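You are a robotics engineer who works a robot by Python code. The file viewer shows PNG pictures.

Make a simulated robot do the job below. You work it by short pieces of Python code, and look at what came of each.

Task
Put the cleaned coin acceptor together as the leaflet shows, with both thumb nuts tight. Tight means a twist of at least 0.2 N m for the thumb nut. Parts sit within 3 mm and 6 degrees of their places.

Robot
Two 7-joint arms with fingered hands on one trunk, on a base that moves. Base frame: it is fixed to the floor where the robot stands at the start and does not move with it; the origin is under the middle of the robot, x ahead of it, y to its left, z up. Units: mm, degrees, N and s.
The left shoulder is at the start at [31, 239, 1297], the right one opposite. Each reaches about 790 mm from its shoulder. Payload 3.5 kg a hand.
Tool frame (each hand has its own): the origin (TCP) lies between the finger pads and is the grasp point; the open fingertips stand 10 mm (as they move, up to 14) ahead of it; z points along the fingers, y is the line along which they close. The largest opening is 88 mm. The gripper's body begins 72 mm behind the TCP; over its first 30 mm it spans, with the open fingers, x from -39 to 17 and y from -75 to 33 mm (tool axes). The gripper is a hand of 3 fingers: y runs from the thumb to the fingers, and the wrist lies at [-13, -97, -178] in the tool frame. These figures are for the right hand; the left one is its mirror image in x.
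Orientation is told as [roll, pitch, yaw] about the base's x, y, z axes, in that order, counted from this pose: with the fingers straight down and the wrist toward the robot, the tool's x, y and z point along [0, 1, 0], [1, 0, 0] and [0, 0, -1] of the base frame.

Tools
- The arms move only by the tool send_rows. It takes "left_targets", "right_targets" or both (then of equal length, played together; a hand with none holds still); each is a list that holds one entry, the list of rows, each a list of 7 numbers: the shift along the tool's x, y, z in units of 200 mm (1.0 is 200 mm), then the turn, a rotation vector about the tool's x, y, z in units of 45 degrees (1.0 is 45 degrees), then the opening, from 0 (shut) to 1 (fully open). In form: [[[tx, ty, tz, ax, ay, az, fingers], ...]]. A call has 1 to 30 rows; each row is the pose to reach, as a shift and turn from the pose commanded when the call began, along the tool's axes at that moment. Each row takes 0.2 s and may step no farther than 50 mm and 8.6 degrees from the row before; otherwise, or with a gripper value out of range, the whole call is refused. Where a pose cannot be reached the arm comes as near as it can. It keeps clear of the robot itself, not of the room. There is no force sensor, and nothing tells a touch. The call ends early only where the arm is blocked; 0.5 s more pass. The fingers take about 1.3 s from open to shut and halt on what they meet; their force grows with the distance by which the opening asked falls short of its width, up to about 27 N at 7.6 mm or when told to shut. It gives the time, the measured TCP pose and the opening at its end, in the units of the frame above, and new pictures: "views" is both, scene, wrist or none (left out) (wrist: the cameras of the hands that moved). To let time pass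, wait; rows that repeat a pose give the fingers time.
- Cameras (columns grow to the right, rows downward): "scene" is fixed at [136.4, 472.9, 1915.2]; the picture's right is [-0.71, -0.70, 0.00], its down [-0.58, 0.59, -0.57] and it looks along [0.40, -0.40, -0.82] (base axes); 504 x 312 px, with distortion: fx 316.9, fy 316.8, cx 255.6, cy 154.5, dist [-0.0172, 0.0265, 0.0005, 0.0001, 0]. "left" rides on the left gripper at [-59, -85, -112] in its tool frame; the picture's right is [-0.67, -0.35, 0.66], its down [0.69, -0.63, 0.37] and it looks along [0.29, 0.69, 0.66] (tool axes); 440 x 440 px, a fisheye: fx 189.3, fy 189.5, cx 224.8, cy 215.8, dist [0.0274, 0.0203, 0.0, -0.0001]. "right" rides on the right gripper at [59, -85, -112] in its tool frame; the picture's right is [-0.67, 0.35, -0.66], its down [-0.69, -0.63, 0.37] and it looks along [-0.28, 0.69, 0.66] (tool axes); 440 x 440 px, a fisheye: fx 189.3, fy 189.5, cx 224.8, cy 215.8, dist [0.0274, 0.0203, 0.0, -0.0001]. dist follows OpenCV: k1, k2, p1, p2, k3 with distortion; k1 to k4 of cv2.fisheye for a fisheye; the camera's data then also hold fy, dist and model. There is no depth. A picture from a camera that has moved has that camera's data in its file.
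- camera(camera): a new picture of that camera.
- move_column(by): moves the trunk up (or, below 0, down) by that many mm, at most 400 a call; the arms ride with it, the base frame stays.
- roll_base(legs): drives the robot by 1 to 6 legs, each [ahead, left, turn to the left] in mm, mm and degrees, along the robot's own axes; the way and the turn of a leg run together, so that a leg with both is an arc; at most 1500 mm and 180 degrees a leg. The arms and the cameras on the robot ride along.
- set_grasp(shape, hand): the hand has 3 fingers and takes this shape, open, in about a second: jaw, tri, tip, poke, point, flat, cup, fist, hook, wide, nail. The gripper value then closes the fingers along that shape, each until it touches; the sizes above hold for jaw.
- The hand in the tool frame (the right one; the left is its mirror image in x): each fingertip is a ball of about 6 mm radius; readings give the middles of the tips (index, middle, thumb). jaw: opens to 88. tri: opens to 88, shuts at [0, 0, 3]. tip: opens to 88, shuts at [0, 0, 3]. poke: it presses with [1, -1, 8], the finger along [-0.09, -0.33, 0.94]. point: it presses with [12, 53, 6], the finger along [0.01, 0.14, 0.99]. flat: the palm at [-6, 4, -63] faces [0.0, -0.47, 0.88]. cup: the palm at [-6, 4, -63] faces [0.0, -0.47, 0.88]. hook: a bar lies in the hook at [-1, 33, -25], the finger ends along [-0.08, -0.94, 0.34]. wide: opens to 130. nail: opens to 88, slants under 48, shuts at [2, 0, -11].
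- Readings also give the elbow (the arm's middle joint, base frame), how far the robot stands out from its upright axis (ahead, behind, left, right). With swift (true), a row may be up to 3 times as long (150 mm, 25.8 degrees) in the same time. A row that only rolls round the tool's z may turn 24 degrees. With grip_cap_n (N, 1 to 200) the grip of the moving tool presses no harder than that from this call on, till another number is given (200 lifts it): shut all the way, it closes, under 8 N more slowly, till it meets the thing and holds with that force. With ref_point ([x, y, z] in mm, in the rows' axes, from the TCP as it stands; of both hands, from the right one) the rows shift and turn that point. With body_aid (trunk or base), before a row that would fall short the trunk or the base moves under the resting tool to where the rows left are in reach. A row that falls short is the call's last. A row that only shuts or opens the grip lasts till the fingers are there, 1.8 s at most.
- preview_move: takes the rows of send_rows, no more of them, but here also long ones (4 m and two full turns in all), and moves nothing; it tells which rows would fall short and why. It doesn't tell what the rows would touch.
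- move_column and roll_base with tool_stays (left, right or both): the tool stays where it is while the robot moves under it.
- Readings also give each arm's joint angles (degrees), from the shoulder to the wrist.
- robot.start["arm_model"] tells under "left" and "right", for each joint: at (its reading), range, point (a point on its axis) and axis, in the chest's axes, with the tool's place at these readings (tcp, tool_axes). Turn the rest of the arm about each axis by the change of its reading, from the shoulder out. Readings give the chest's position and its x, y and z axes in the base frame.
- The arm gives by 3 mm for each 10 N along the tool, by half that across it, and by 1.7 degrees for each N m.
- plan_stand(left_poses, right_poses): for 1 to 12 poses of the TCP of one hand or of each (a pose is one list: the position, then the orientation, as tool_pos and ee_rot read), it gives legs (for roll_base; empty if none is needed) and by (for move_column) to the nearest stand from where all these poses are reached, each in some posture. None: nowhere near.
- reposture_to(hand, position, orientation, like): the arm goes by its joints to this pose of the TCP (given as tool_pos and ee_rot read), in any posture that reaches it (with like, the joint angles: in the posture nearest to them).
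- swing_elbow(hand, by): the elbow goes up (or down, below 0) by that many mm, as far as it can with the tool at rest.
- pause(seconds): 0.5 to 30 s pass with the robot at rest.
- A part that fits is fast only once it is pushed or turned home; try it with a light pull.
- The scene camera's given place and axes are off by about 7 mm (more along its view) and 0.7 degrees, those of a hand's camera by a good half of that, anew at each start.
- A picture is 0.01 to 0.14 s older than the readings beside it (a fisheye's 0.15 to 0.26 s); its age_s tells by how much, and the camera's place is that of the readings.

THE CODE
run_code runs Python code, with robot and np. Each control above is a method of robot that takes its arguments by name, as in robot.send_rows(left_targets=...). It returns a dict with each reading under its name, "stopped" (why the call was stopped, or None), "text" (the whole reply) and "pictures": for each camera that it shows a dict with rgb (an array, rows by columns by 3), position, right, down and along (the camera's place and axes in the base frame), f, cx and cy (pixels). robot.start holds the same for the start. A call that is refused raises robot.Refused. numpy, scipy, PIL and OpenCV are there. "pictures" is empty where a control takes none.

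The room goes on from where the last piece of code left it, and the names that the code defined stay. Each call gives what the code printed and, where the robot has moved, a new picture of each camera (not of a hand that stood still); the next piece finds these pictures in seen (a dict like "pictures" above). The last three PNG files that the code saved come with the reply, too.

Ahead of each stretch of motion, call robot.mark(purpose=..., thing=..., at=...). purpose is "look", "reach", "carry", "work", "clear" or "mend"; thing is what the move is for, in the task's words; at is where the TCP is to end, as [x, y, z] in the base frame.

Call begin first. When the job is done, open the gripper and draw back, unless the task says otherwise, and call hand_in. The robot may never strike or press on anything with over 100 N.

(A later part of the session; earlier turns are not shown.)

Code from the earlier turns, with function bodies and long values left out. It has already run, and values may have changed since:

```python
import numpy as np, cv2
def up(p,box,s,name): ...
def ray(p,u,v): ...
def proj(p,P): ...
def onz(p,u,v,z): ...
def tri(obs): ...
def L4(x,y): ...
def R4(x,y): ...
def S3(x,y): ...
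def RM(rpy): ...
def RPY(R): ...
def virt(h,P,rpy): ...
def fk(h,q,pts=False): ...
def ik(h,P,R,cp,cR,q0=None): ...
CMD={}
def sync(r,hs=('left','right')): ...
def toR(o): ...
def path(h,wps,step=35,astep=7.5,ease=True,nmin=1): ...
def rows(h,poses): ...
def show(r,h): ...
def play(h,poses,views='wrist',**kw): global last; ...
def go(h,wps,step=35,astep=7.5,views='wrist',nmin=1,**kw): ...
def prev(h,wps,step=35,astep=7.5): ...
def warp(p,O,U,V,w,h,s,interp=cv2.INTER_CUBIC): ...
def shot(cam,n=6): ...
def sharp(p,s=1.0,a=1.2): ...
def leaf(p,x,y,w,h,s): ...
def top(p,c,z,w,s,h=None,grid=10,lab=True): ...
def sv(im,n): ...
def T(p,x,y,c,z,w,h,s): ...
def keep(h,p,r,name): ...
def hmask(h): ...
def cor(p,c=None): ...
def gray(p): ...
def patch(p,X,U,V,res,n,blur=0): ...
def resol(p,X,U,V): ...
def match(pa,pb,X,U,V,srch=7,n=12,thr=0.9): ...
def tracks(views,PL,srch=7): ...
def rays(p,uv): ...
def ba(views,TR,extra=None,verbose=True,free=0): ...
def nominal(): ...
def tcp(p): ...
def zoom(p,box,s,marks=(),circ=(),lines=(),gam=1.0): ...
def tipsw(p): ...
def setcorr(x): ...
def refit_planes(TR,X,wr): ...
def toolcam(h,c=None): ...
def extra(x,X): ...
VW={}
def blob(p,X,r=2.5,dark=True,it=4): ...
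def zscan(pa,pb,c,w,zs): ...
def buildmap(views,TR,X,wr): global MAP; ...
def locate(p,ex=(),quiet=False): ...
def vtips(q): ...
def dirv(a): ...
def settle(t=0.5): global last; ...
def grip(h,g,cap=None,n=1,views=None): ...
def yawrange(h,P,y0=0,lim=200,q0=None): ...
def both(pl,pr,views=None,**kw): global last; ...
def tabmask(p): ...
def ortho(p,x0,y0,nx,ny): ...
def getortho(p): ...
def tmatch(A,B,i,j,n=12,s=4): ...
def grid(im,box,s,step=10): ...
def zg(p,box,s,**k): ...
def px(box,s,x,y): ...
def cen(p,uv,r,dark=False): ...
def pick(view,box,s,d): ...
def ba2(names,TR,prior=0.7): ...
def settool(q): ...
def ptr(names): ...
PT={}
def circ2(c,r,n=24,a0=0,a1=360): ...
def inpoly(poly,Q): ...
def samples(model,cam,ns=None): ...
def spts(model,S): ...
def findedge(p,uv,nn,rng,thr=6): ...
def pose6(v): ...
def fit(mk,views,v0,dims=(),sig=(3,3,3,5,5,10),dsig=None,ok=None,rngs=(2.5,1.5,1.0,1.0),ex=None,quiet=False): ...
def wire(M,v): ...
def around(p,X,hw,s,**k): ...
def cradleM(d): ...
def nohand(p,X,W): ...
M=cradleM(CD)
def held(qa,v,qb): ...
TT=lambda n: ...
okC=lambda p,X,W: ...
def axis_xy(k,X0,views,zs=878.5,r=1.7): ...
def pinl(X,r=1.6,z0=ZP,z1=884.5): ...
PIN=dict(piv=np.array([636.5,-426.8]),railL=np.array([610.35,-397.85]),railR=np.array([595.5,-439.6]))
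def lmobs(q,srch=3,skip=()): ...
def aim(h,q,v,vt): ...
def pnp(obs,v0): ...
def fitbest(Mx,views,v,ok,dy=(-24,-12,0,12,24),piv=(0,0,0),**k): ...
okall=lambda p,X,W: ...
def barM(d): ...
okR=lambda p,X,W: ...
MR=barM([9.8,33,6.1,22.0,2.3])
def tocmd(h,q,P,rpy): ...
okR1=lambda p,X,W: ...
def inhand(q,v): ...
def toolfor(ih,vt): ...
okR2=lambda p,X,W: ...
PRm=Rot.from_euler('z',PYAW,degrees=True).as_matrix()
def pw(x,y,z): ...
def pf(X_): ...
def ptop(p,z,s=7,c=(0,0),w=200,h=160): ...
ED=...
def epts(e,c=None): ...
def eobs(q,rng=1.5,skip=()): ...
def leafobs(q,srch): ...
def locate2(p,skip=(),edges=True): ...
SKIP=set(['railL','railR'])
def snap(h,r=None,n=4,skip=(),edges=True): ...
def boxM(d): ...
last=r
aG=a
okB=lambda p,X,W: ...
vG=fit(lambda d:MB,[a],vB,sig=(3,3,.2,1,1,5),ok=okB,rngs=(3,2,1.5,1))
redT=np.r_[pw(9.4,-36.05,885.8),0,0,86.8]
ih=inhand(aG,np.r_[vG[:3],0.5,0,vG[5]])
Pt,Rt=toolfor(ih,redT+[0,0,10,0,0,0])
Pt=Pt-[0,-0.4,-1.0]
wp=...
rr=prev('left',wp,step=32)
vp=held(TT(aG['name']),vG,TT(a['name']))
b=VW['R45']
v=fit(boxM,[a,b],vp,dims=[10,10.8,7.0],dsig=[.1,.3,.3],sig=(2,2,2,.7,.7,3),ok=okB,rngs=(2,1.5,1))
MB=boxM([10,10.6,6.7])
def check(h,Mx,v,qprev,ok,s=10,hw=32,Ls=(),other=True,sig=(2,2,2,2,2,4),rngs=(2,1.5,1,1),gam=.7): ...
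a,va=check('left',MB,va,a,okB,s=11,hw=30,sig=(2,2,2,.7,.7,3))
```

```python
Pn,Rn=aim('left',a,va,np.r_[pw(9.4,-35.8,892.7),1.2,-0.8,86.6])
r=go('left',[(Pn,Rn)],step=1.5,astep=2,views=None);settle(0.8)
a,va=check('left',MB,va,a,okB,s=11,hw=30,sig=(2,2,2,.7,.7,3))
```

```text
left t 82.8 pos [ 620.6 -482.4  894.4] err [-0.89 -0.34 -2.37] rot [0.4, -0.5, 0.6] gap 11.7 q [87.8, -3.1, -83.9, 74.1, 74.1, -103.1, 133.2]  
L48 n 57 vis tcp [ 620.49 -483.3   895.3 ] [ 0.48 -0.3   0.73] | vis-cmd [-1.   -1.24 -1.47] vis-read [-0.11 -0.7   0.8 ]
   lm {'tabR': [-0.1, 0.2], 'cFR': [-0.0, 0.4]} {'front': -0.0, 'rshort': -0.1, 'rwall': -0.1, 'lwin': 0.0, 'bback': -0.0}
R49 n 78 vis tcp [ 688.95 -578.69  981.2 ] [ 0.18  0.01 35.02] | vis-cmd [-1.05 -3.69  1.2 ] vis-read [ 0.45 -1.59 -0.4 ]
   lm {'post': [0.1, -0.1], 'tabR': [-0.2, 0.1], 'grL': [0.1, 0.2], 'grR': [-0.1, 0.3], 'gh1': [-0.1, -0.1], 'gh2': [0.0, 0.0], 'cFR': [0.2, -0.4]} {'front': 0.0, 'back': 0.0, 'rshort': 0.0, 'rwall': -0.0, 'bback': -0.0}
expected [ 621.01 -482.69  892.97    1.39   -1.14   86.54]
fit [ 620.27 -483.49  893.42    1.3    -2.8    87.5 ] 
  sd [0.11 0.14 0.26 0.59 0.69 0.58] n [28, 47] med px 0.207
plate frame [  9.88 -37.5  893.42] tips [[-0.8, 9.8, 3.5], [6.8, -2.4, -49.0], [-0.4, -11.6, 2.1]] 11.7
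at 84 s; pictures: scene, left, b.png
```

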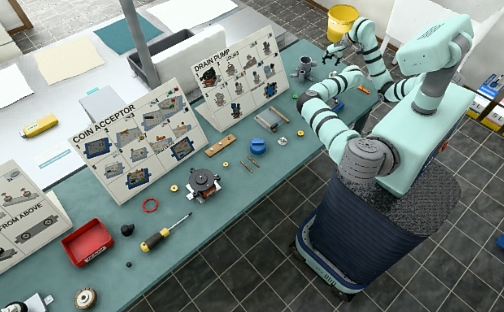

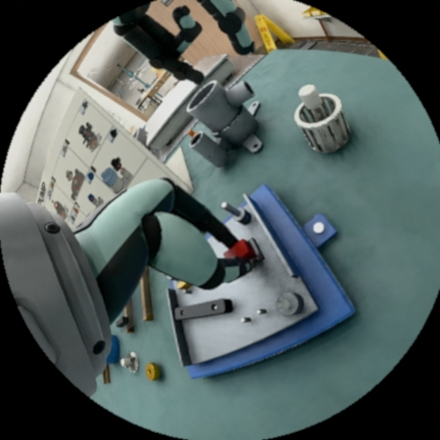

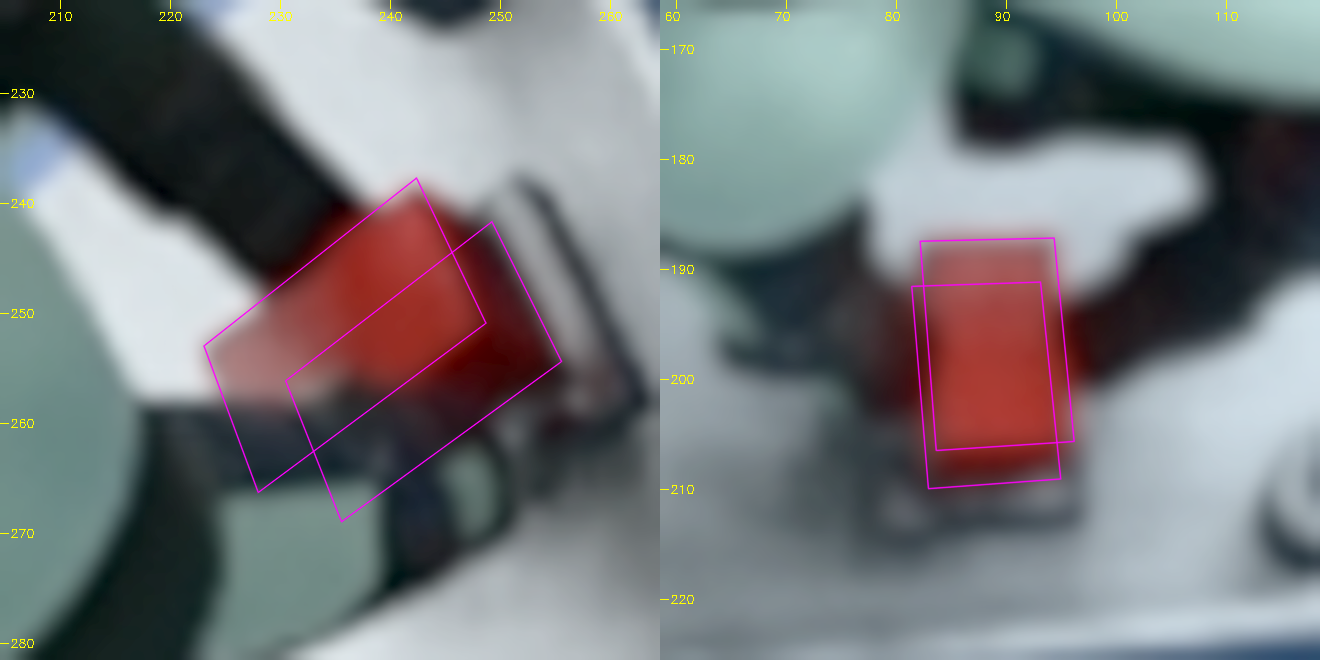

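```python
P0=CMD['left'][0]
r=go('left',[(P0+PRm@[-0.4,0.5,-1.5],None),(P0+PRm@[-0.5,0.6,-5.0],None)],step=2,views=None);settle()
a,va=check('left',MB,va,a,okB,s=11,hw=30,sig=(2,2,2,1.5,1.5,3))
```

```text
left t 84.6 pos [ 620.  -481.9  891.5] err [-1.02 -0.47 -0.27] rot [0.4, -0.5, 0.6] gap 11.8 q [90.5, -2.9, -87.1, 74.1, 76.0, -99.9, 134.1]  
L50 n 57 vis tcp [ 620.23 -482.66  891.28] [ 0.48 -0.32  0.73] | vis-cmd [-0.79 -1.22 -0.48] vis-read [ 0.33 -0.66 -0.22]
   lm {'tabR': [-0.1, 0.1], 'cFR': [-0.1, 0.3]} {'front': -0.1, 'rshort': -0.2, 'rwall': -0.1, 'lwin': 0.1, 'bback': 0.0}
R51 n 78 vis tcp [ 688.92 -578.68  981.17] [ 0.17  0.   35.01] | vis-cmd [-1.08 -3.68  1.17] vis-read [ 0.32 -1.58 -0.43]
   lm {'post': [0.0, -0.1], 'tabR': [-0.2, 0.1], 'grL': [0.2, 0.2], 'grR': [-0.1, 0.2], 'gh1': [-0.0, -0.0], 'gh2': [0.0, 0.0], 'cFR': [0.2, -0.3]} {'front': 0.0, 'back': 0.0, 'rshort': 0.1, 'rwall': -0.0, 'bback': 0.0}
expected [ 620.01 -482.85  889.41    1.28   -2.8    87.5 ]
fit [ 620.32 -482.59  889.38    1.27   -4.96   88.18] 
  sd [0.11 0.13 0.26 0.96 0.7  0.63] n [27, 45] med px 0.147
plate frame [  9.88 -36.6  889.38] tips [[-0.8, 9.8, 3.5], [6.8, -2.4, -49.0], [-0.4, -11.6, 2.1]] 11.8
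at 85 s; pictures: scene, left, b.png
```

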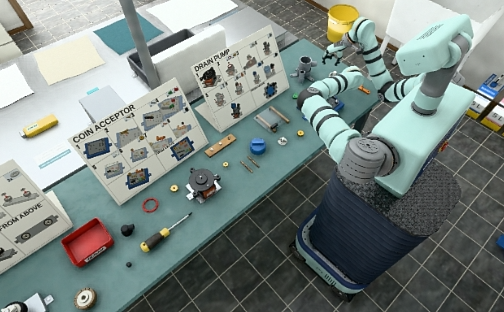

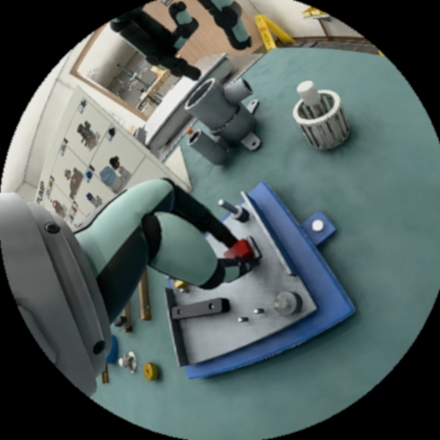

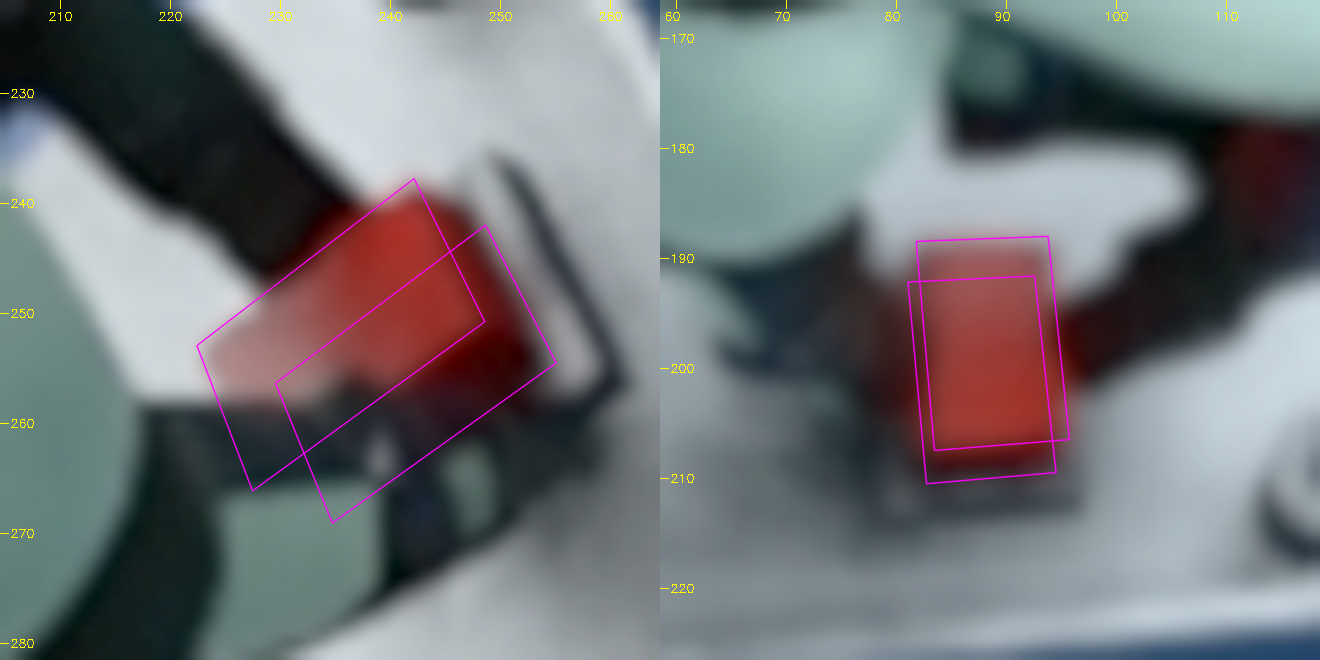

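```python
P0=CMD['left'][0]
r=go('left',[(P0+PRm@[-0.2,0.2,-3.6],None)],step=1.5,views=None);settle()
a,va=check('left',MB,va,a,lambda p,X,W:okB(p,X,W)&(X[:,2]>-4),s=11,hw=30,sig=(2,2,2,1.5,1.5,3))
```

```text
left t 85.9 pos [ 621.  -480.7  888.7] err [0.17 0.52 0.53] rot [0.4, -0.5, 0.6] gap 11.9 q [90.1, -3.0, -87.3, 73.9, 75.6, -99.6, 134.0]  
L52 n 57 vis tcp [ 620.36 -482.21  888.59] [ 0.47 -0.31  0.73] | vis-cmd [-0.47 -0.99  0.42] vis-read [-0.64 -1.51 -0.11]
   lm {'tabR': [-0.0, 0.1], 'cFR': [-0.3, 0.3]} {'front': -0.1, 'rshort': -0.1, 'rwall': -0.1, 'lwin': 0.0, 'bback': -0.1}
R53 n 78 vis tcp [ 688.84 -578.61  981.16] [ 0.17 -0.01 35.02] | vis-cmd [-1.16 -3.61  1.16] vis-read [ 0.44 -1.61 -0.54]
   lm {'post': [0.0, -0.1], 'tabR': [-0.3, 0.1], 'grL': [0.1, 0.3], 'grR': [-0.1, 0.3], 'gh1': [-0.0, -0.1], 'gh2': [0.0, 0.0], 'cFR': [0.3, -0.3]} {'front': 0.0, 'back': 0.1, 'rshort': 0.0, 'rwall': -0.0, 'bback': 0.0}
expected [ 620.45 -482.15  886.68    1.28   -4.94   88.19]
fit [ 620.51 -481.72  886.66    1.28   -3.98   88.08] 
  sd [0.13 0.15 0.29 1.02 0.87 0.76] n [17, 37] med px 0.18
plate frame [ 10.01 -35.71 886.66] tips [[-0.8, 9.8, 3.5], [6.8, -2.4, -49.0], [-0.4, -11.6, 2.1]] 11.9
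at 86 s; pictures: scene, b.png
```

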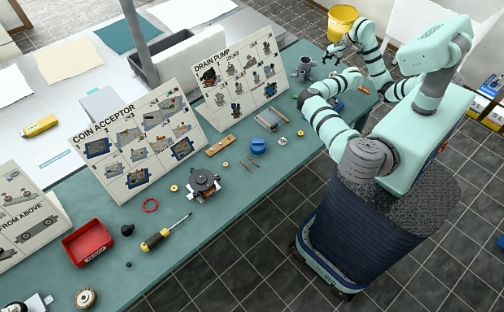

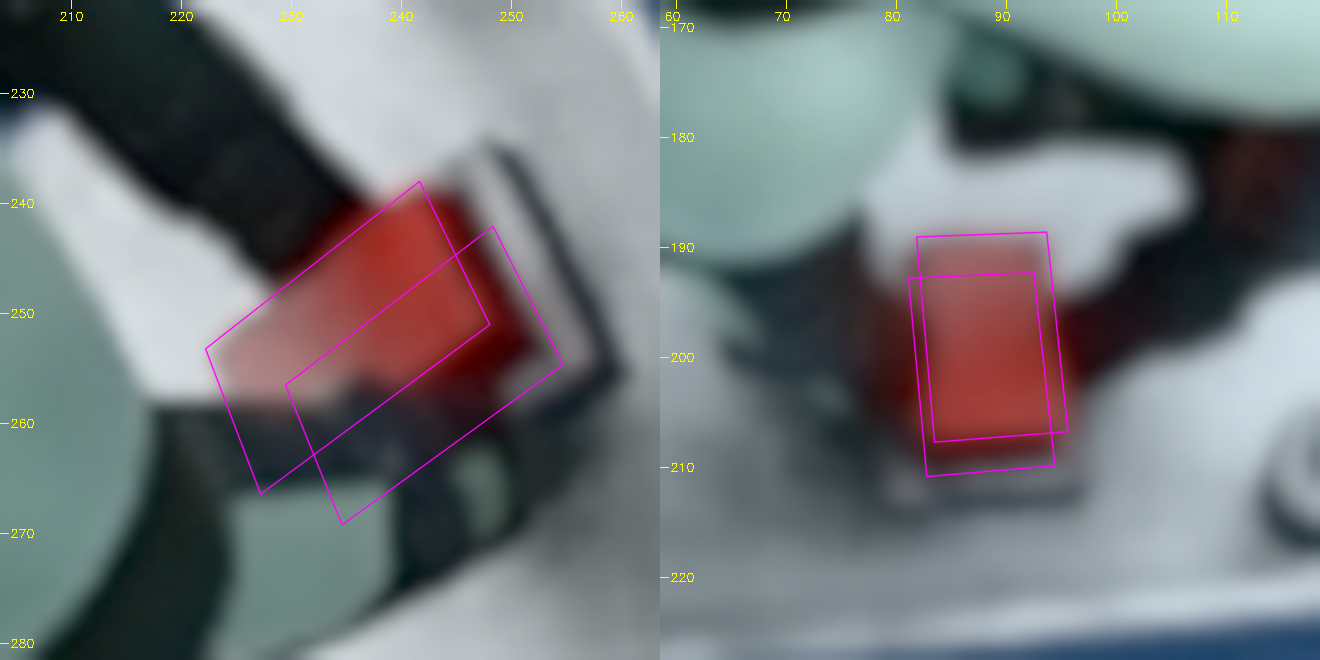

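```python
robot.mark(purpose='clear',thing='magnet (red block)',at=[635,-285,935])
r=grip('left',0.23,n=2)
P0,R0c=CMD['left']
r=go('left',[(P0+[0,0,22],R0c),([622,-455,940],[0,0,-2]),([635,-285,940],[0,0,-18])],step=24,astep=4,views=None);settle()
a=snap('left');b=snap('right');aObs=a
v=fit(lambda d:MB,[a,b],np.r_[va[:2],885.8,0,0,87],ok=lambda p,X,W:X[:,2]>-4,sig=(2,2,2,2,2,4));print(pf(v[:3]))
sv(np.hstack([ptop(p,886,s=4.5,w=160,h=140) for p in (a,b)]),'a.png')
sv(np.hstack([top(sharp(VW[n]),[735,-414],860,50,9,grid=10) for n in('R3','L27','R53')]),'b.png')
```

```text
left t 87.7 pos [ 621.  -479.8  887.1] err [ 0.17  1.42 -1.07] rot [0.4, -0.5, 0.6] gap 21.8 q [90.1, -3.1, -87.4, 73.8, 75.5, -99.6, 134.0]  
   tips [[-1.2, 15.1, 2.7], [6.8, -2.4, -49.0], [-0.2, -17.1, 2.5]]
left t 90.4 pos [ 634.7 -284.5  939. ] err [-0.3  0.5 -1. ] rot [0.0, -0.1, -18.0] gap 19.9 q [83.3, 41.9, -83.4, 117.9, 67.3, -86.5, 110.5]  
L54 n 92 vis tcp [ 634.9  -284.43  938.33] [  0.    -0.18 -18.04] | vis-cmd [-0.1   0.57 -1.67] vis-read [ 0.3   0.17 -0.67]
   lm {'tabL': [0.5, -0.4], 'gh1': [-0.1, 0.0]} {'front': 0.0, 'back': -0.0, 'rwall': 0.1, 'bback': 0.0}
R55 n 78 vis tcp [ 688.99 -578.21  981.36] [ 0.16  0.04 35.02] | vis-cmd [-1.01 -3.21  1.36] vis-read [ 0.39 -1.61 -0.44]
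   lm {'post': [-0.1, 0.0], 'tabR': [-0.0, 0.1], 'grL': [-0.0, 0.4], 'grR': [-0.0, 0.3], 'gh1': [0.0, 0.0], 'gh2': [-0.1, -0.0], 'cFR': [0.3, -0.1]} {'front': -0.0, 'back': 0.0, 'rshort': 0.0, 'rwall': 0.0, 'lwin': 0.2, 'bback': 0.0}
fit [ 620.19 -481.55  886.61   -1.56    2.34   86.48] 
  sd [0.08 0.12 0.15 1.28 0.86 0.71] n [38, 38] med px 0.201
[  9.69 -35.56 886.61]
at 91 s; pictures: scene, left, a.png, b.png
```

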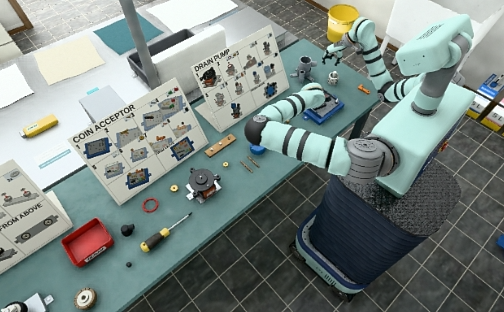

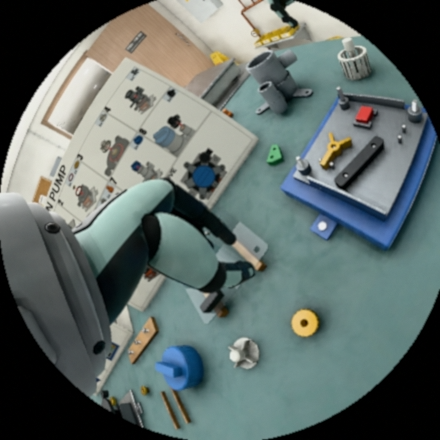

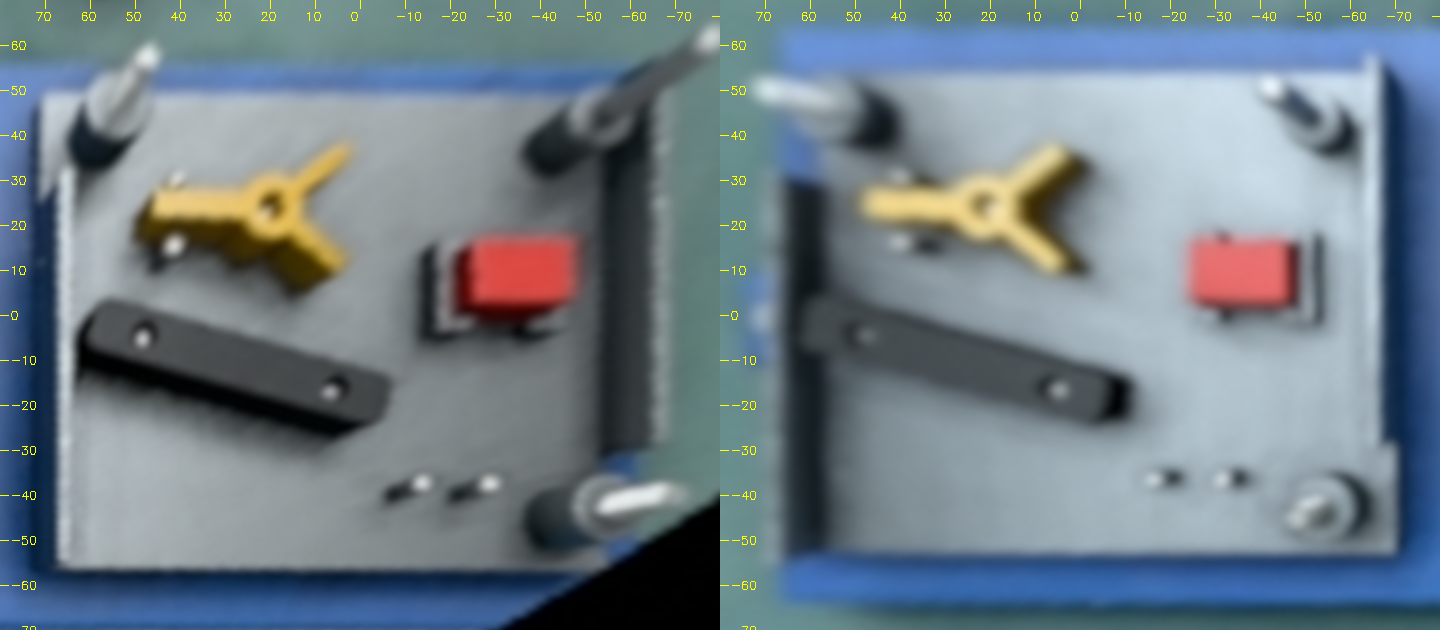

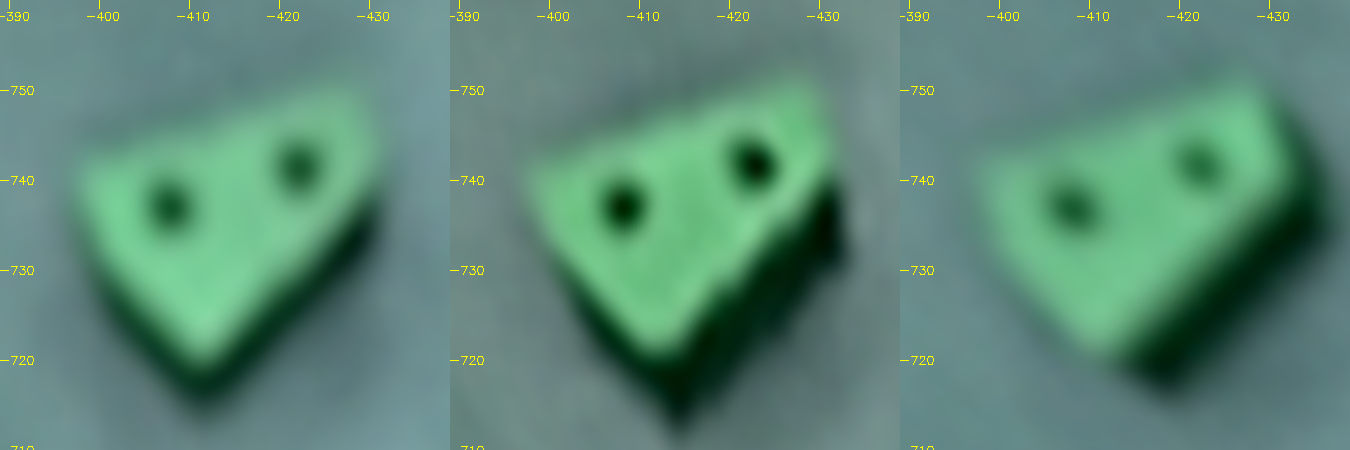

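```python
def wedgeM(d):
    H,L,yb,ys,dx,dy,hr=d
    return dict(out=np.array([(L,yb),(-L,yb),(-L,ys),(dx,dy),(L,ys)]),H=H,holes=[(7.5,0,hr),(-7.5,0,hr)])
v=fit(wedgeM,[VW[n] for n in('R3','L27','R55','L11','L54')],[739.15,-415.3,860,0,0,-72.7],dims=[10.5,17,7.2,-3,-9.5,-17.6,2.3],sig=(1,1,1,.01,.01,2),dsig=[.5,1,1,1,1,1,.3],rngs=(1.5,1,1))
MG=wedgeM(v[6:]);vW=v[:6]
sv(np.hstack([around(VW[n],v[:3],18,13,lines=wire(MG,v),gam=.8) for n in('R3','L27','R55')]),'b.png')
t,R=pose6(vW);Gw=t+R@[1.2,-1.6,0];print(Gw)
rr=prev('right',[([735,-440,935],[0,0,32]),([*Gw[:2],900],[0,0,31.8]),([*Gw[:2],861],None),([*Gw[:2],935],None)],step=40)
q=last['right_joint angles'];cp=np.array(last['chest position']);cR=np.array(last['chest axes']).T
for P,y in [([738,-416,900],32),([730,-420,940],50),([690,-440,945],90),([640,-455,945],130),([590,-465,940],170),([577,-466,920],191),([577,-466,888],191)]:
    q,e=ik('right',P,RM([0,0,y]),cp,cR,q);print(P,y,round(e,1),q.round(),(cR@fk('right',q,True)[2][3]+cp).round())
```

```text
fit [ 739.49 -415.23  859.64    0.     -0.    -72.11   10.24   16.26    7.36   -3.73   -9.3   -17.35    2.36] 
  sd [0.12 0.06 0.11 0.01 0.01 0.39 0.12 0.08 0.12 0.19 0.18 0.17 0.06] n [105, 102, 102, 102, 110] med px 0.126
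[ 738.34 -416.87  859.64]
every row is in reach
right fingertips at the last pose, as now bent (base frame): [[760.0, -405.0, 932.0], [739.0, -426.0, 976.0], [715.0, -433.0, 933.0]]
[738, -416, 900] 32 0.0 [  37.    8.   -6.   95.   55. -104.   23.] [ 420. -559.  947.]
[730, -420, 940] 50 0.0 [  42.   13.   -4.   94.   75. -114.   14.] [ 444. -577.  969.]
[690, -440, 945] 90 0.0 [  45.   21.   -7.   88.  112. -131.   -7.] [ 459. -614.  993.]
[640, -455, 945] 130 0.0 [  50.   32.  -23.   85.  146. -146.  -22.] [ 474. -653. 1031.]
[590, -465, 940] 170 0.0 [  61.   43.  -50.   91.  163. -146.  -49.] [ 494. -680. 1092.]
[577, -466, 920] 191 0.0 [  66.   43.  -62.   93.  163. -149.  -63.] [ 505. -670. 1106.]
[577, -466, 888] 191 0.0 [  61.   40.  -60.   91.  158. -150.  -65.] [ 498. -664. 1080.]
at 91 s; pictures: scene, b.png
```

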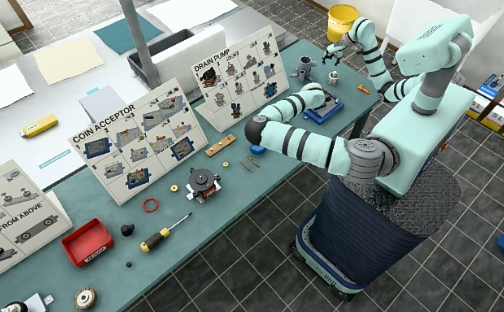

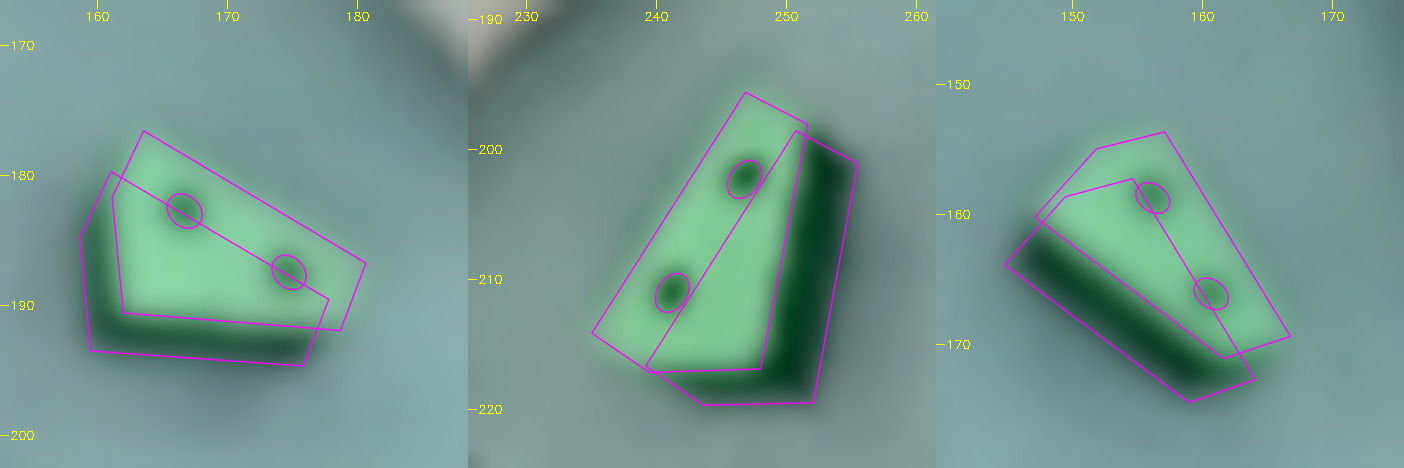

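```python
robot.mark(purpose='reach',thing='separator (green wedge)',at=[738.3,-416.9,861])
b=VW['R55'];off=b['TP']-CMD['right'][0]
r=go('right',[(np.array([730,-445,945])-off,[0,0,33],0.4),(np.array([*Gw[:2],893])-off,[0,0,32.2],0.38)],step=30,views=None);settle();print(last['right_fingertips'],last['right_elbow'])
b=snap('right');a=snap('left')
v=fit(lambda d:MG,[b],vW,sig=(2,2,.05,.01,.01,2),ok=lambda p,X,W:X[:,1]>-9,rngs=(1.5,1,1))
sv(np.hstack([around(q,vW[:3]+[0,0,15],45,8,lines=wire(MG,vW),gam=.7,circ=[(t,6) for t in vtips(b)[::2]]) for q in(a,b)]),'b.png')
```

```text
right t 93.5 pos [ 739.3 -413.8  894.3] err [-0.05 -0.14  2.66] rot [0.2, 0.2, 32.2] gap 32.4 q [36.7, 12.0, -9.8, 94.6, 56.8, -101.5, 24.5]  
[[0.1, 22.7, 3.5], [-6.8, -3.2, -39.9], [-0.2, -23.7, 2.9]] [420.0, -574.7, 950.9]
R56 n 126 vis tcp [ 738.52 -414.91  892.87] [ 0.14  0.1  32.08] | vis-cmd [-0.84 -1.25  1.23] vis-read [-0.78 -1.11 -1.53]
   lm {'tabL': [-1.0, 2.5]} {'back': -0.0, 'lwin': -0.0, 'bback': 0.1, 'bleft': 0.1}
L57 n 92 vis tcp [ 634.35 -284.34  940.05] [ -0.08   0.06 -17.95] | vis-cmd [-0.65  0.66  0.05] vis-read [-0.05 -0.24  0.55]
   lm {'tabL': [-0.0, 0.2], 'gh1': [-0.0, 0.4]} {'front': -0.2, 'back': 0.2, 'rwall': -0.9, 'bback': 0.1}
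fit [ 739.25 -415.26  859.63    0.     -0.    -72.39] 
  sd [0.09 0.09 0.05 0.01 0.01 0.61] n [68] med px 0.189
at 94 s; pictures: scene, right, b.png
```

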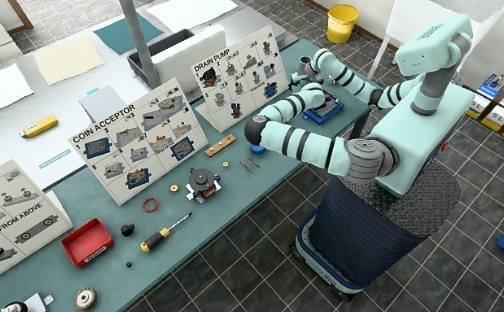

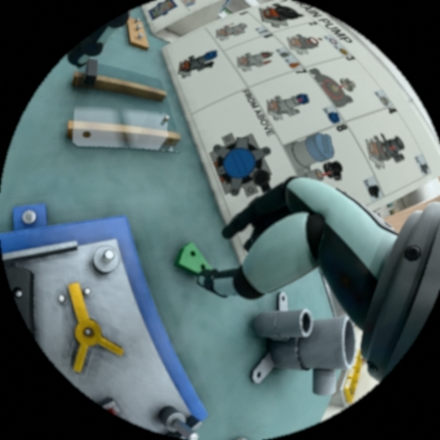

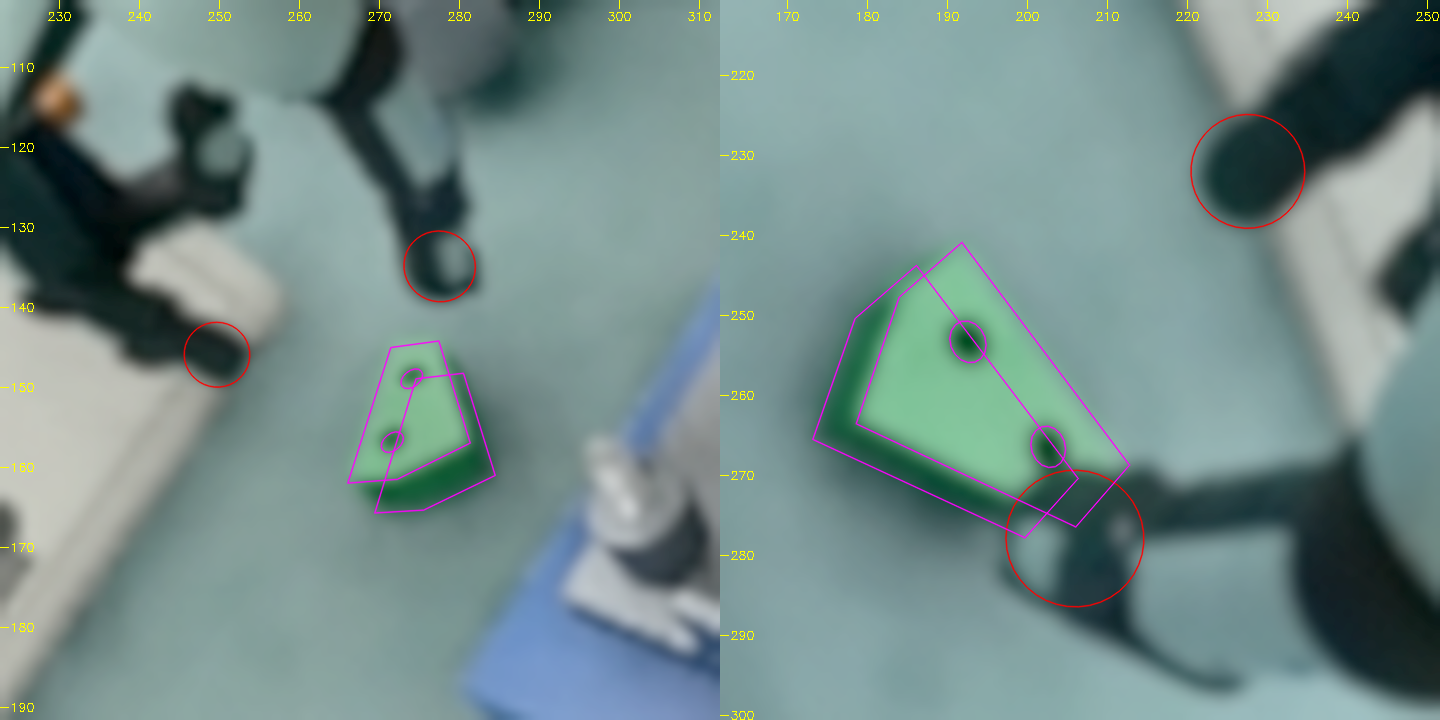

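```python
SKIP|={'gh1','gh2'}
Pn,Rn=tocmd('right',b,[738.2,-416.8,860.8],[0,0,32.0])
r=go('right',[(Pn+[0,0,18],Rn,0.36),(Pn,Rn,0.36)],step=12,views=None)
r=grip('right',0.0,cap=6);r=settle(1.0);show(r,'right');print(r['right_fingertips'])
b=snap('right');a=snap('left');bG=b
def okG(p,X,W):
    if p['hand']=='right': return (X[:,0]<-3)|((X[:,0]>4)&(X[:,1]>-3)&(X[:,2]>-1))
    return (X[:,0]<-5)|(X[:,0]>8)|((X[:,2]>-1)&(np.abs(X[:,1])<3))
vG=fit(lambda d:MG,[b,a],vW,sig=(3,3,.5,2,2,5),ok=okG,rngs=(3,2,1.5,1))
sv(np.hstack([around(q,vG[:3],30,11,lines=wire(MG,vG),gam=.7,circ=[(t,6) for t in vtips(b)[::2]]) for q in(a,b)]),'b.png')
t,R=pose6(vG);print('tips in part frame',[R.T@(x_-t) for x_ in vtips(b)[::2]])
```

```text
right t 95.0 pos [ 738.9 -418.   860.8] err [-0.14 -2.45  1.23] rot [-0.2, 0.0, 32.2] gap 31.0 q [34.2, 12.2, -11.2, 91.9, 53.3, -94.4, 20.0]  
right t 96.5 pos [ 738.9 -418.1  861. ] err [-0.14 -2.55  1.43] rot [-0.2, 0.0, 32.2] gap 11.0 q [34.2, 12.2, -11.2, 91.9, 53.2, -94.3, 20.0]  
   tips [[1.3, 11.5, 4.1], [-7.3, -3.1, -44.0], [0.2, -14.7, 3.0]]
right t 97.5 pos [ 739. -418.  861.] err [-0.04 -2.45  1.43] rot [-0.2, 0.0, 32.2] gap 10.5 q [34.2, 12.2, -11.2, 91.9, 53.3, -94.3, 20.0]  
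[[0.1, 10.9, 4.3], [-7.1, -3.3, -45.2], [0.2, -14.7, 3.0]]
R58 n 94 vis tcp [ 738.6  -418.1   860.19] [-0.34 -0.1  32.07] | vis-cmd [-0.44 -2.55  0.63] vis-read [-0.4  -0.1  -0.81]
   lm {} {'back': 0.0, 'lwin': 0.1, 'bback': 0.2, 'bleft': -0.9}
L59 n 93 vis tcp [ 634.11 -284.49  940.5 ] [ -0.09   0.14 -17.91] | vis-cmd [-0.89  0.51  0.5 ] vis-read [ 0.41 -0.29 -0.  ]
   lm {'tabL': [-0.1, 0.3]} {'front': -0.3, 'back': 0.3, 'rwall': -0.7, 'bback': 0.3}
fit [ 737.09 -415.09  860.58    0.23    0.44  -70.89] 
  sd [0.21 0.07 0.23 0.6  0.5  0.45] n [68, 70] med px 0.15
tips in part frame [array([ 0.86, 11.03, -4.71]), array([  6.49, -13.94,  -3.3 ])]
at 98 s; pictures: scene, right, b.png
```

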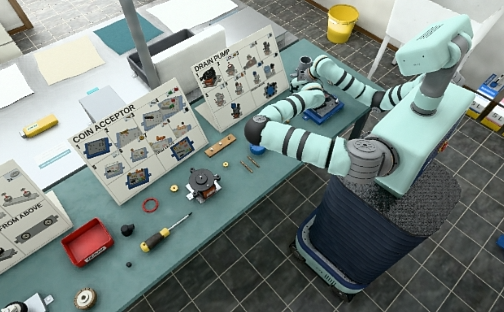

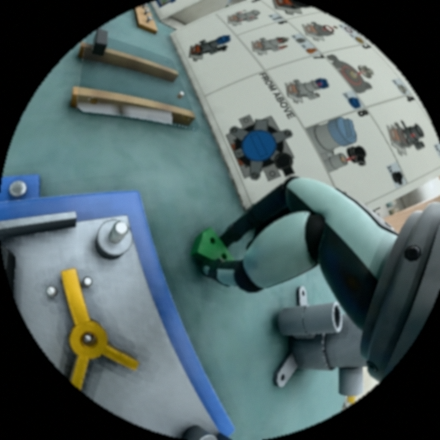

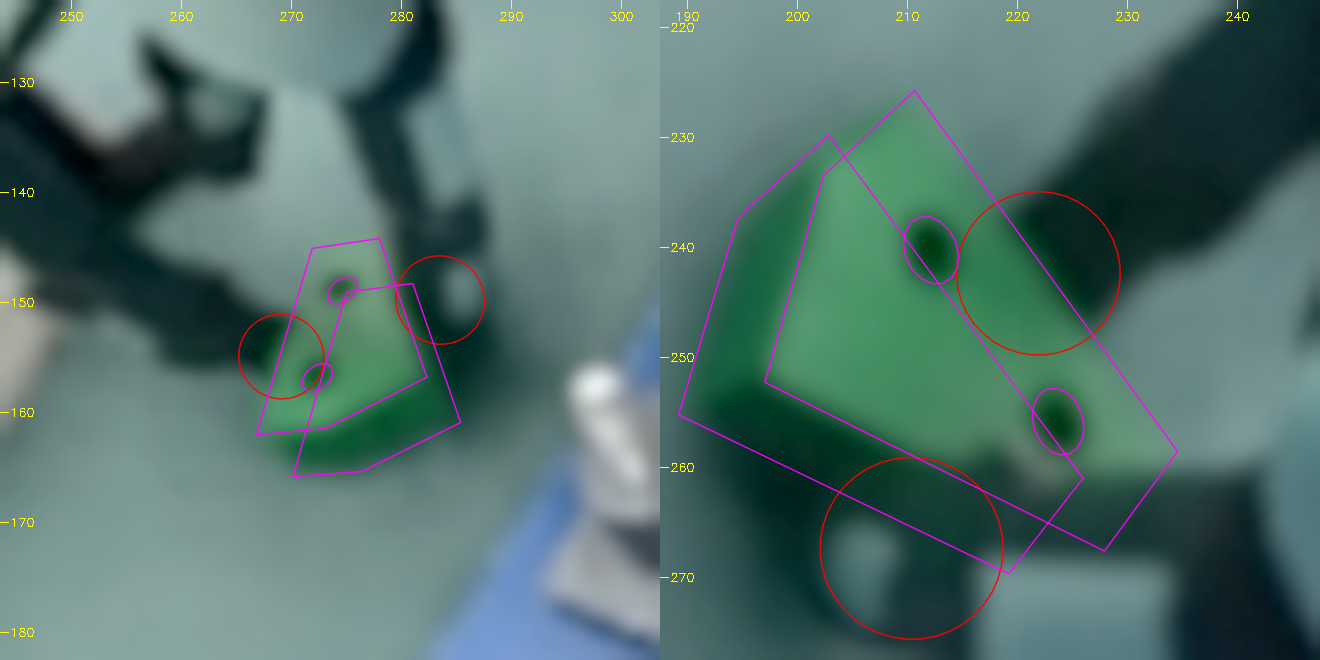

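```python
for k in('grL','grR'):
    xy,e=axis_xy(k,PT[k],['R12','R41','L54','L40','L44'],zs=879);print(k,PT[k],xy,e);PIN[k]=(xy+PT[k][:2])/2
d=PIN['grL']-PIN['grR'];print(PIN,np.linalg.norm(d),np.degrees(np.arctan2(d[1],d[0])))
grT=np.r_[(PIN['grL']+PIN['grR'])/2+[0.2,0],886.3,0,0,86.9]
ih=inhand(bG,np.r_[vG[:2],860.2,0,0,vG[5]])
Pt,Rt=toolfor(ih,grT+[0,0,15,0,0,0]);Pt=Pt-[-0.5,-1.5,1.0];print(Pt,RPY(Rt))
wp=[(CMD['right'][0]+[0,0,30],None),([730,-425,935],[0,0,45]),([690,-445,945],[0,0,90]),([640,-458,945],[0,0,135]),([590,-465,938],[0,0,176]),(Pt+[0,0,18],Rt),(Pt,Rt)]
rr=prev('right',wp,step=25,astep=7.8);print(len(path('right',wp,25,7.8)))
```

```text
grL [ 574.77 -459.35  884.6 ] [ 574.34 -459.26] [-0.02  0.02  0.17 -0.09  0.1 ]
grR [ 573.99 -474.42  884.37] [ 573.4  -474.44] [-0.11 -0.09  0.17 -0.2   0.16]
{'piv': array([ 636.5, -426.8]), 'railL': array([ 610.35, -397.85]), 'railR': array([ 595.5, -439.6]), 'grL': array([ 574.55, -459.31]), 'grR': array([ 573.69, -474.43])} 15.15152503484101 86.7393230046227
[ 574.57 -462.01  900.29] [  -0.34   -0.1  -170.15]
every row is in reach
right fingertips at the last pose, as now bent (base frame): [[563.0, -466.0, 898.0], [576.0, -456.0, 947.0], [588.0, -461.0, 899.0]]
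24
at 98 s; pictures: scene
```

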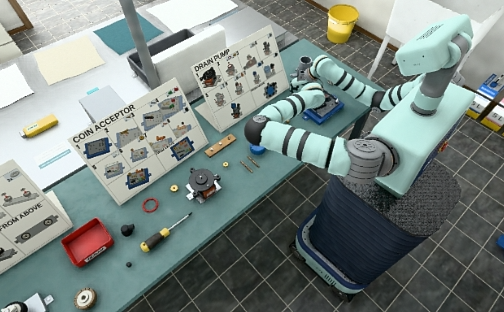

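```python
robot.mark(purpose='carry',thing='separator (green wedge)',at=[574,-463,887])
r=go('right',wp,step=25,astep=7.8,views=None);settle(0.8)
SKIP|={'grL','grR'}
Ls=pinl(PIN['grL'],2,876)+pinl(PIN['grR'],2,876)
def okG(p,X,W):
    if p['hand']=='right': return (X[:,0]<-3)|((X[:,0]>4)&(X[:,1]>-3)&(X[:,2]>-1))
    return (X[:,0]>6)|(X[:,0]<-7)|((X[:,2]>-1)&(np.abs(X[:,1])<3))
b,vb=check('right',MG,vG,bG,okG,s=11,hw=30,Ls=Ls,sig=(2,2,2,3,3,5),rngs=(3,2,1.5,1))
t,R=pose6(vb);print([t+R@[s*7.5,0,-10.3] for s in(1,-1)])
```

```text
right t 102.8 pos [ 574.2 -464.4  899.3] err [-0.37 -2.39 -0.99] rot [-0.2, -0.2, -170.3] gap 11.3 q [67.5, 43.8, -66.9, 93.5, 156.0, -137.8, -72.3]  
R60 n 0 vis tcp [ 575.53 -463.9   900.31] [   0.52   -0.71 -170.2 ] | vis-cmd [ 0.96 -1.89  0.02] vis-read [1.33 0.5  0.81]
   lm {} {'front': 0.2, 'back': -0.0, 'rshort': -0.6, 'rwall': 0.2, 'lwin': -0.1, 'bback': -0.0}
L61 n 92 vis tcp [ 634.85 -284.23  938.71] [ -0.02  -0.2  -18.03] | vis-cmd [-0.15  0.77 -1.29] vis-read [ 1.15  0.27 -1.79]
   lm {'tabL': [0.6, -0.5]} {'front': 0.0, 'back': -0.0, 'rwall': 0.1, 'bback': 0.0}
expected [ 575.79 -467.25  900.75    0.64    1.42   86.86]
fit [ 574.77 -468.32  899.85   -4.57   -1.96   86.12] 
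  sd [0.07 0.06 0.08 0.64 0.49 0.36] n [71, 65] med px 0.168
plate frame [-36.4  -24.89 899.85] tips [[0.8, 10.9, 4.2], [-7.1, -3.3, -45.2], [1.7, -14.3, 2.0]] 11.3
[array([ 576.12, -460.55,  889.84]), array([ 575.1 , -475.5 ,  889.33])]
at 104 s; pictures: scene, right, b.png
```

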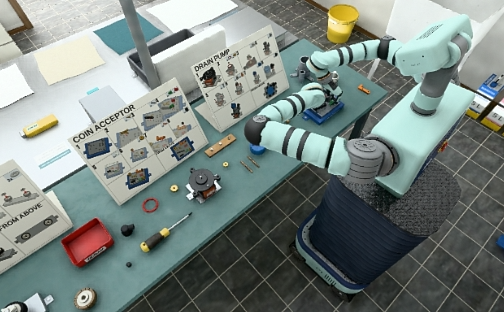

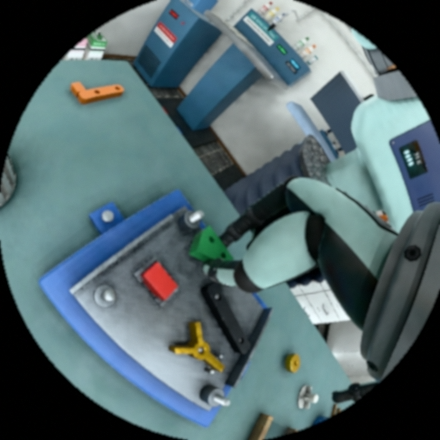

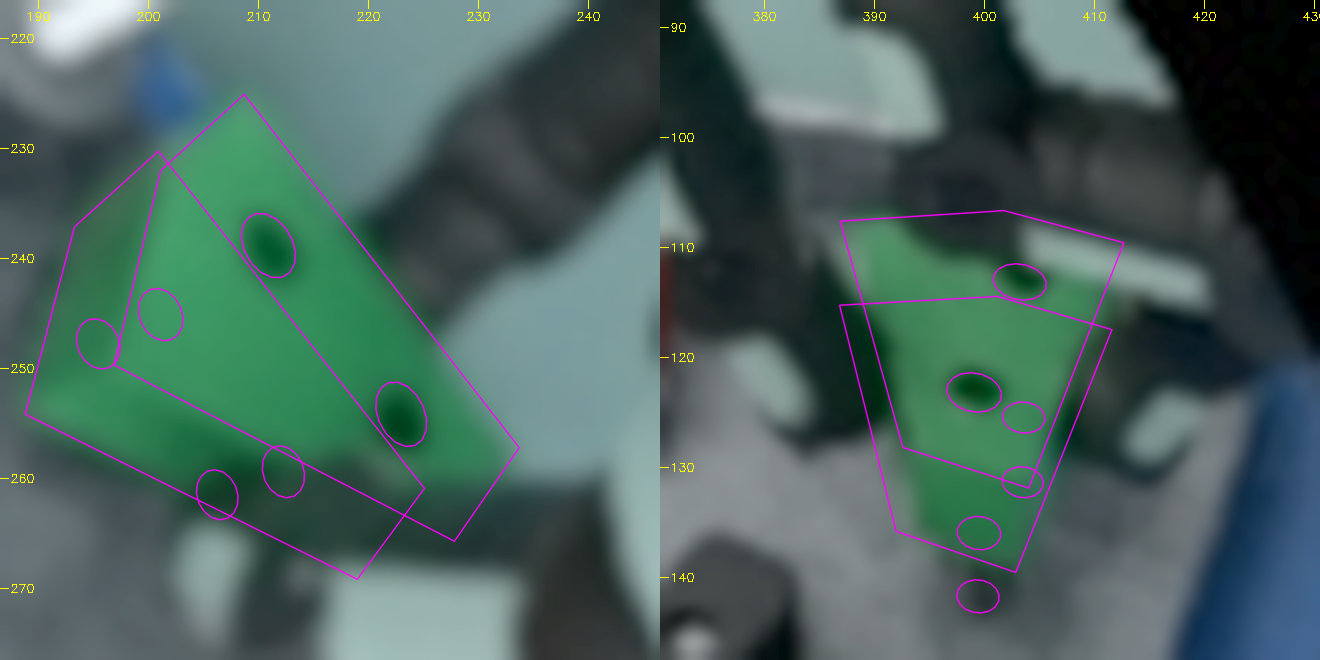

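```python
allok=lambda p,X,W:nohand(p,X,W)
gv=[VW[n] for n in('L40','R41','L54','R55','R56','R58')]
vCs=fit(lambda d:M,gv,[637.4,-427,886.9,0,0,85.6],sig=(1,1,1,.01,.01,2),ok=lambda p,X,W:(np.hypot(*(proj(p,W)-220).T)<210)&(X[:,2]>-1),rngs=(1.5,1,1))
vRs=fit(lambda d:MR,gv[:4],[603.5,-418.8,886,0,0,70.6],sig=(1,1,1,.01,.01,2),ok=lambda p,X,W:(X[:,2]>-1),rngs=(1.5,1,1))
vBs=fit(lambda d:MB,gv[2:4],[620.2,-481.6,886.5,0,0,86.5],sig=(1,1,1,.01,.01,2),ok=lambda p,X,W:(X[:,2]>-1),rngs=(1.5,1,1))
X0=pw(45.5,54,901)
ob=[]
for n,r_ in(('R3',2),('L27',2.8),('L54',2.6),('R56',3),('R58',3.3),('R41',2)):
    p=VW[n];u=cen(p,proj(p,X0),r_);ob.append((p,*u))
X1,e=tri(ob);print('stud1',X1,pf(X1),e)
sv(np.hstack([around(o[0],X1,10,12,marks=[X1]) for o in ob]),'a.png')
sv(zg(b,(30,170,300,435),5,marks=[PT['tabR'],PT['post'],PT['stud2'],X1],lines=wire(M,vCs)[:1]+wire(MR,vRs)[:1]+wire(MB,vBs)[:1]+[epts(e)[0] for e in ED.values()]),'c.png')
```

```text
fit [ 637.36 -426.98  887.09   -0.     -0.     85.35] 
  sd [0.02 0.03 0.05 0.01 0.01 0.07] n [79, 80, 81, 79, 80, 66] med px 0.222
fit [ 603.7  -418.98  885.62    0.      0.     71.32] 
  sd [0.06 0.08 0.09 0.01 0.01 0.08] n [104, 99, 106, 104] med px 0.276
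fit [ 620.32 -481.42  886.41   -0.      0.     86.49] 
  sd [0.08 0.11 0.16 0.01 0.01 0.69] n [36, 35] med px 0.17099999999999999
stud1 [ 661.23 -393.89  899.49] [ 45.77  54.25 899.49] [array([-0. ,  0.1]), array([ 0.4, -0.2]), array([0. , 0.2]), array([ 0.3, -0.1]), array([ 0.3, -0.1]), array([-0. , -0.4])]
at 104 s; pictures: a.png, c.png
```

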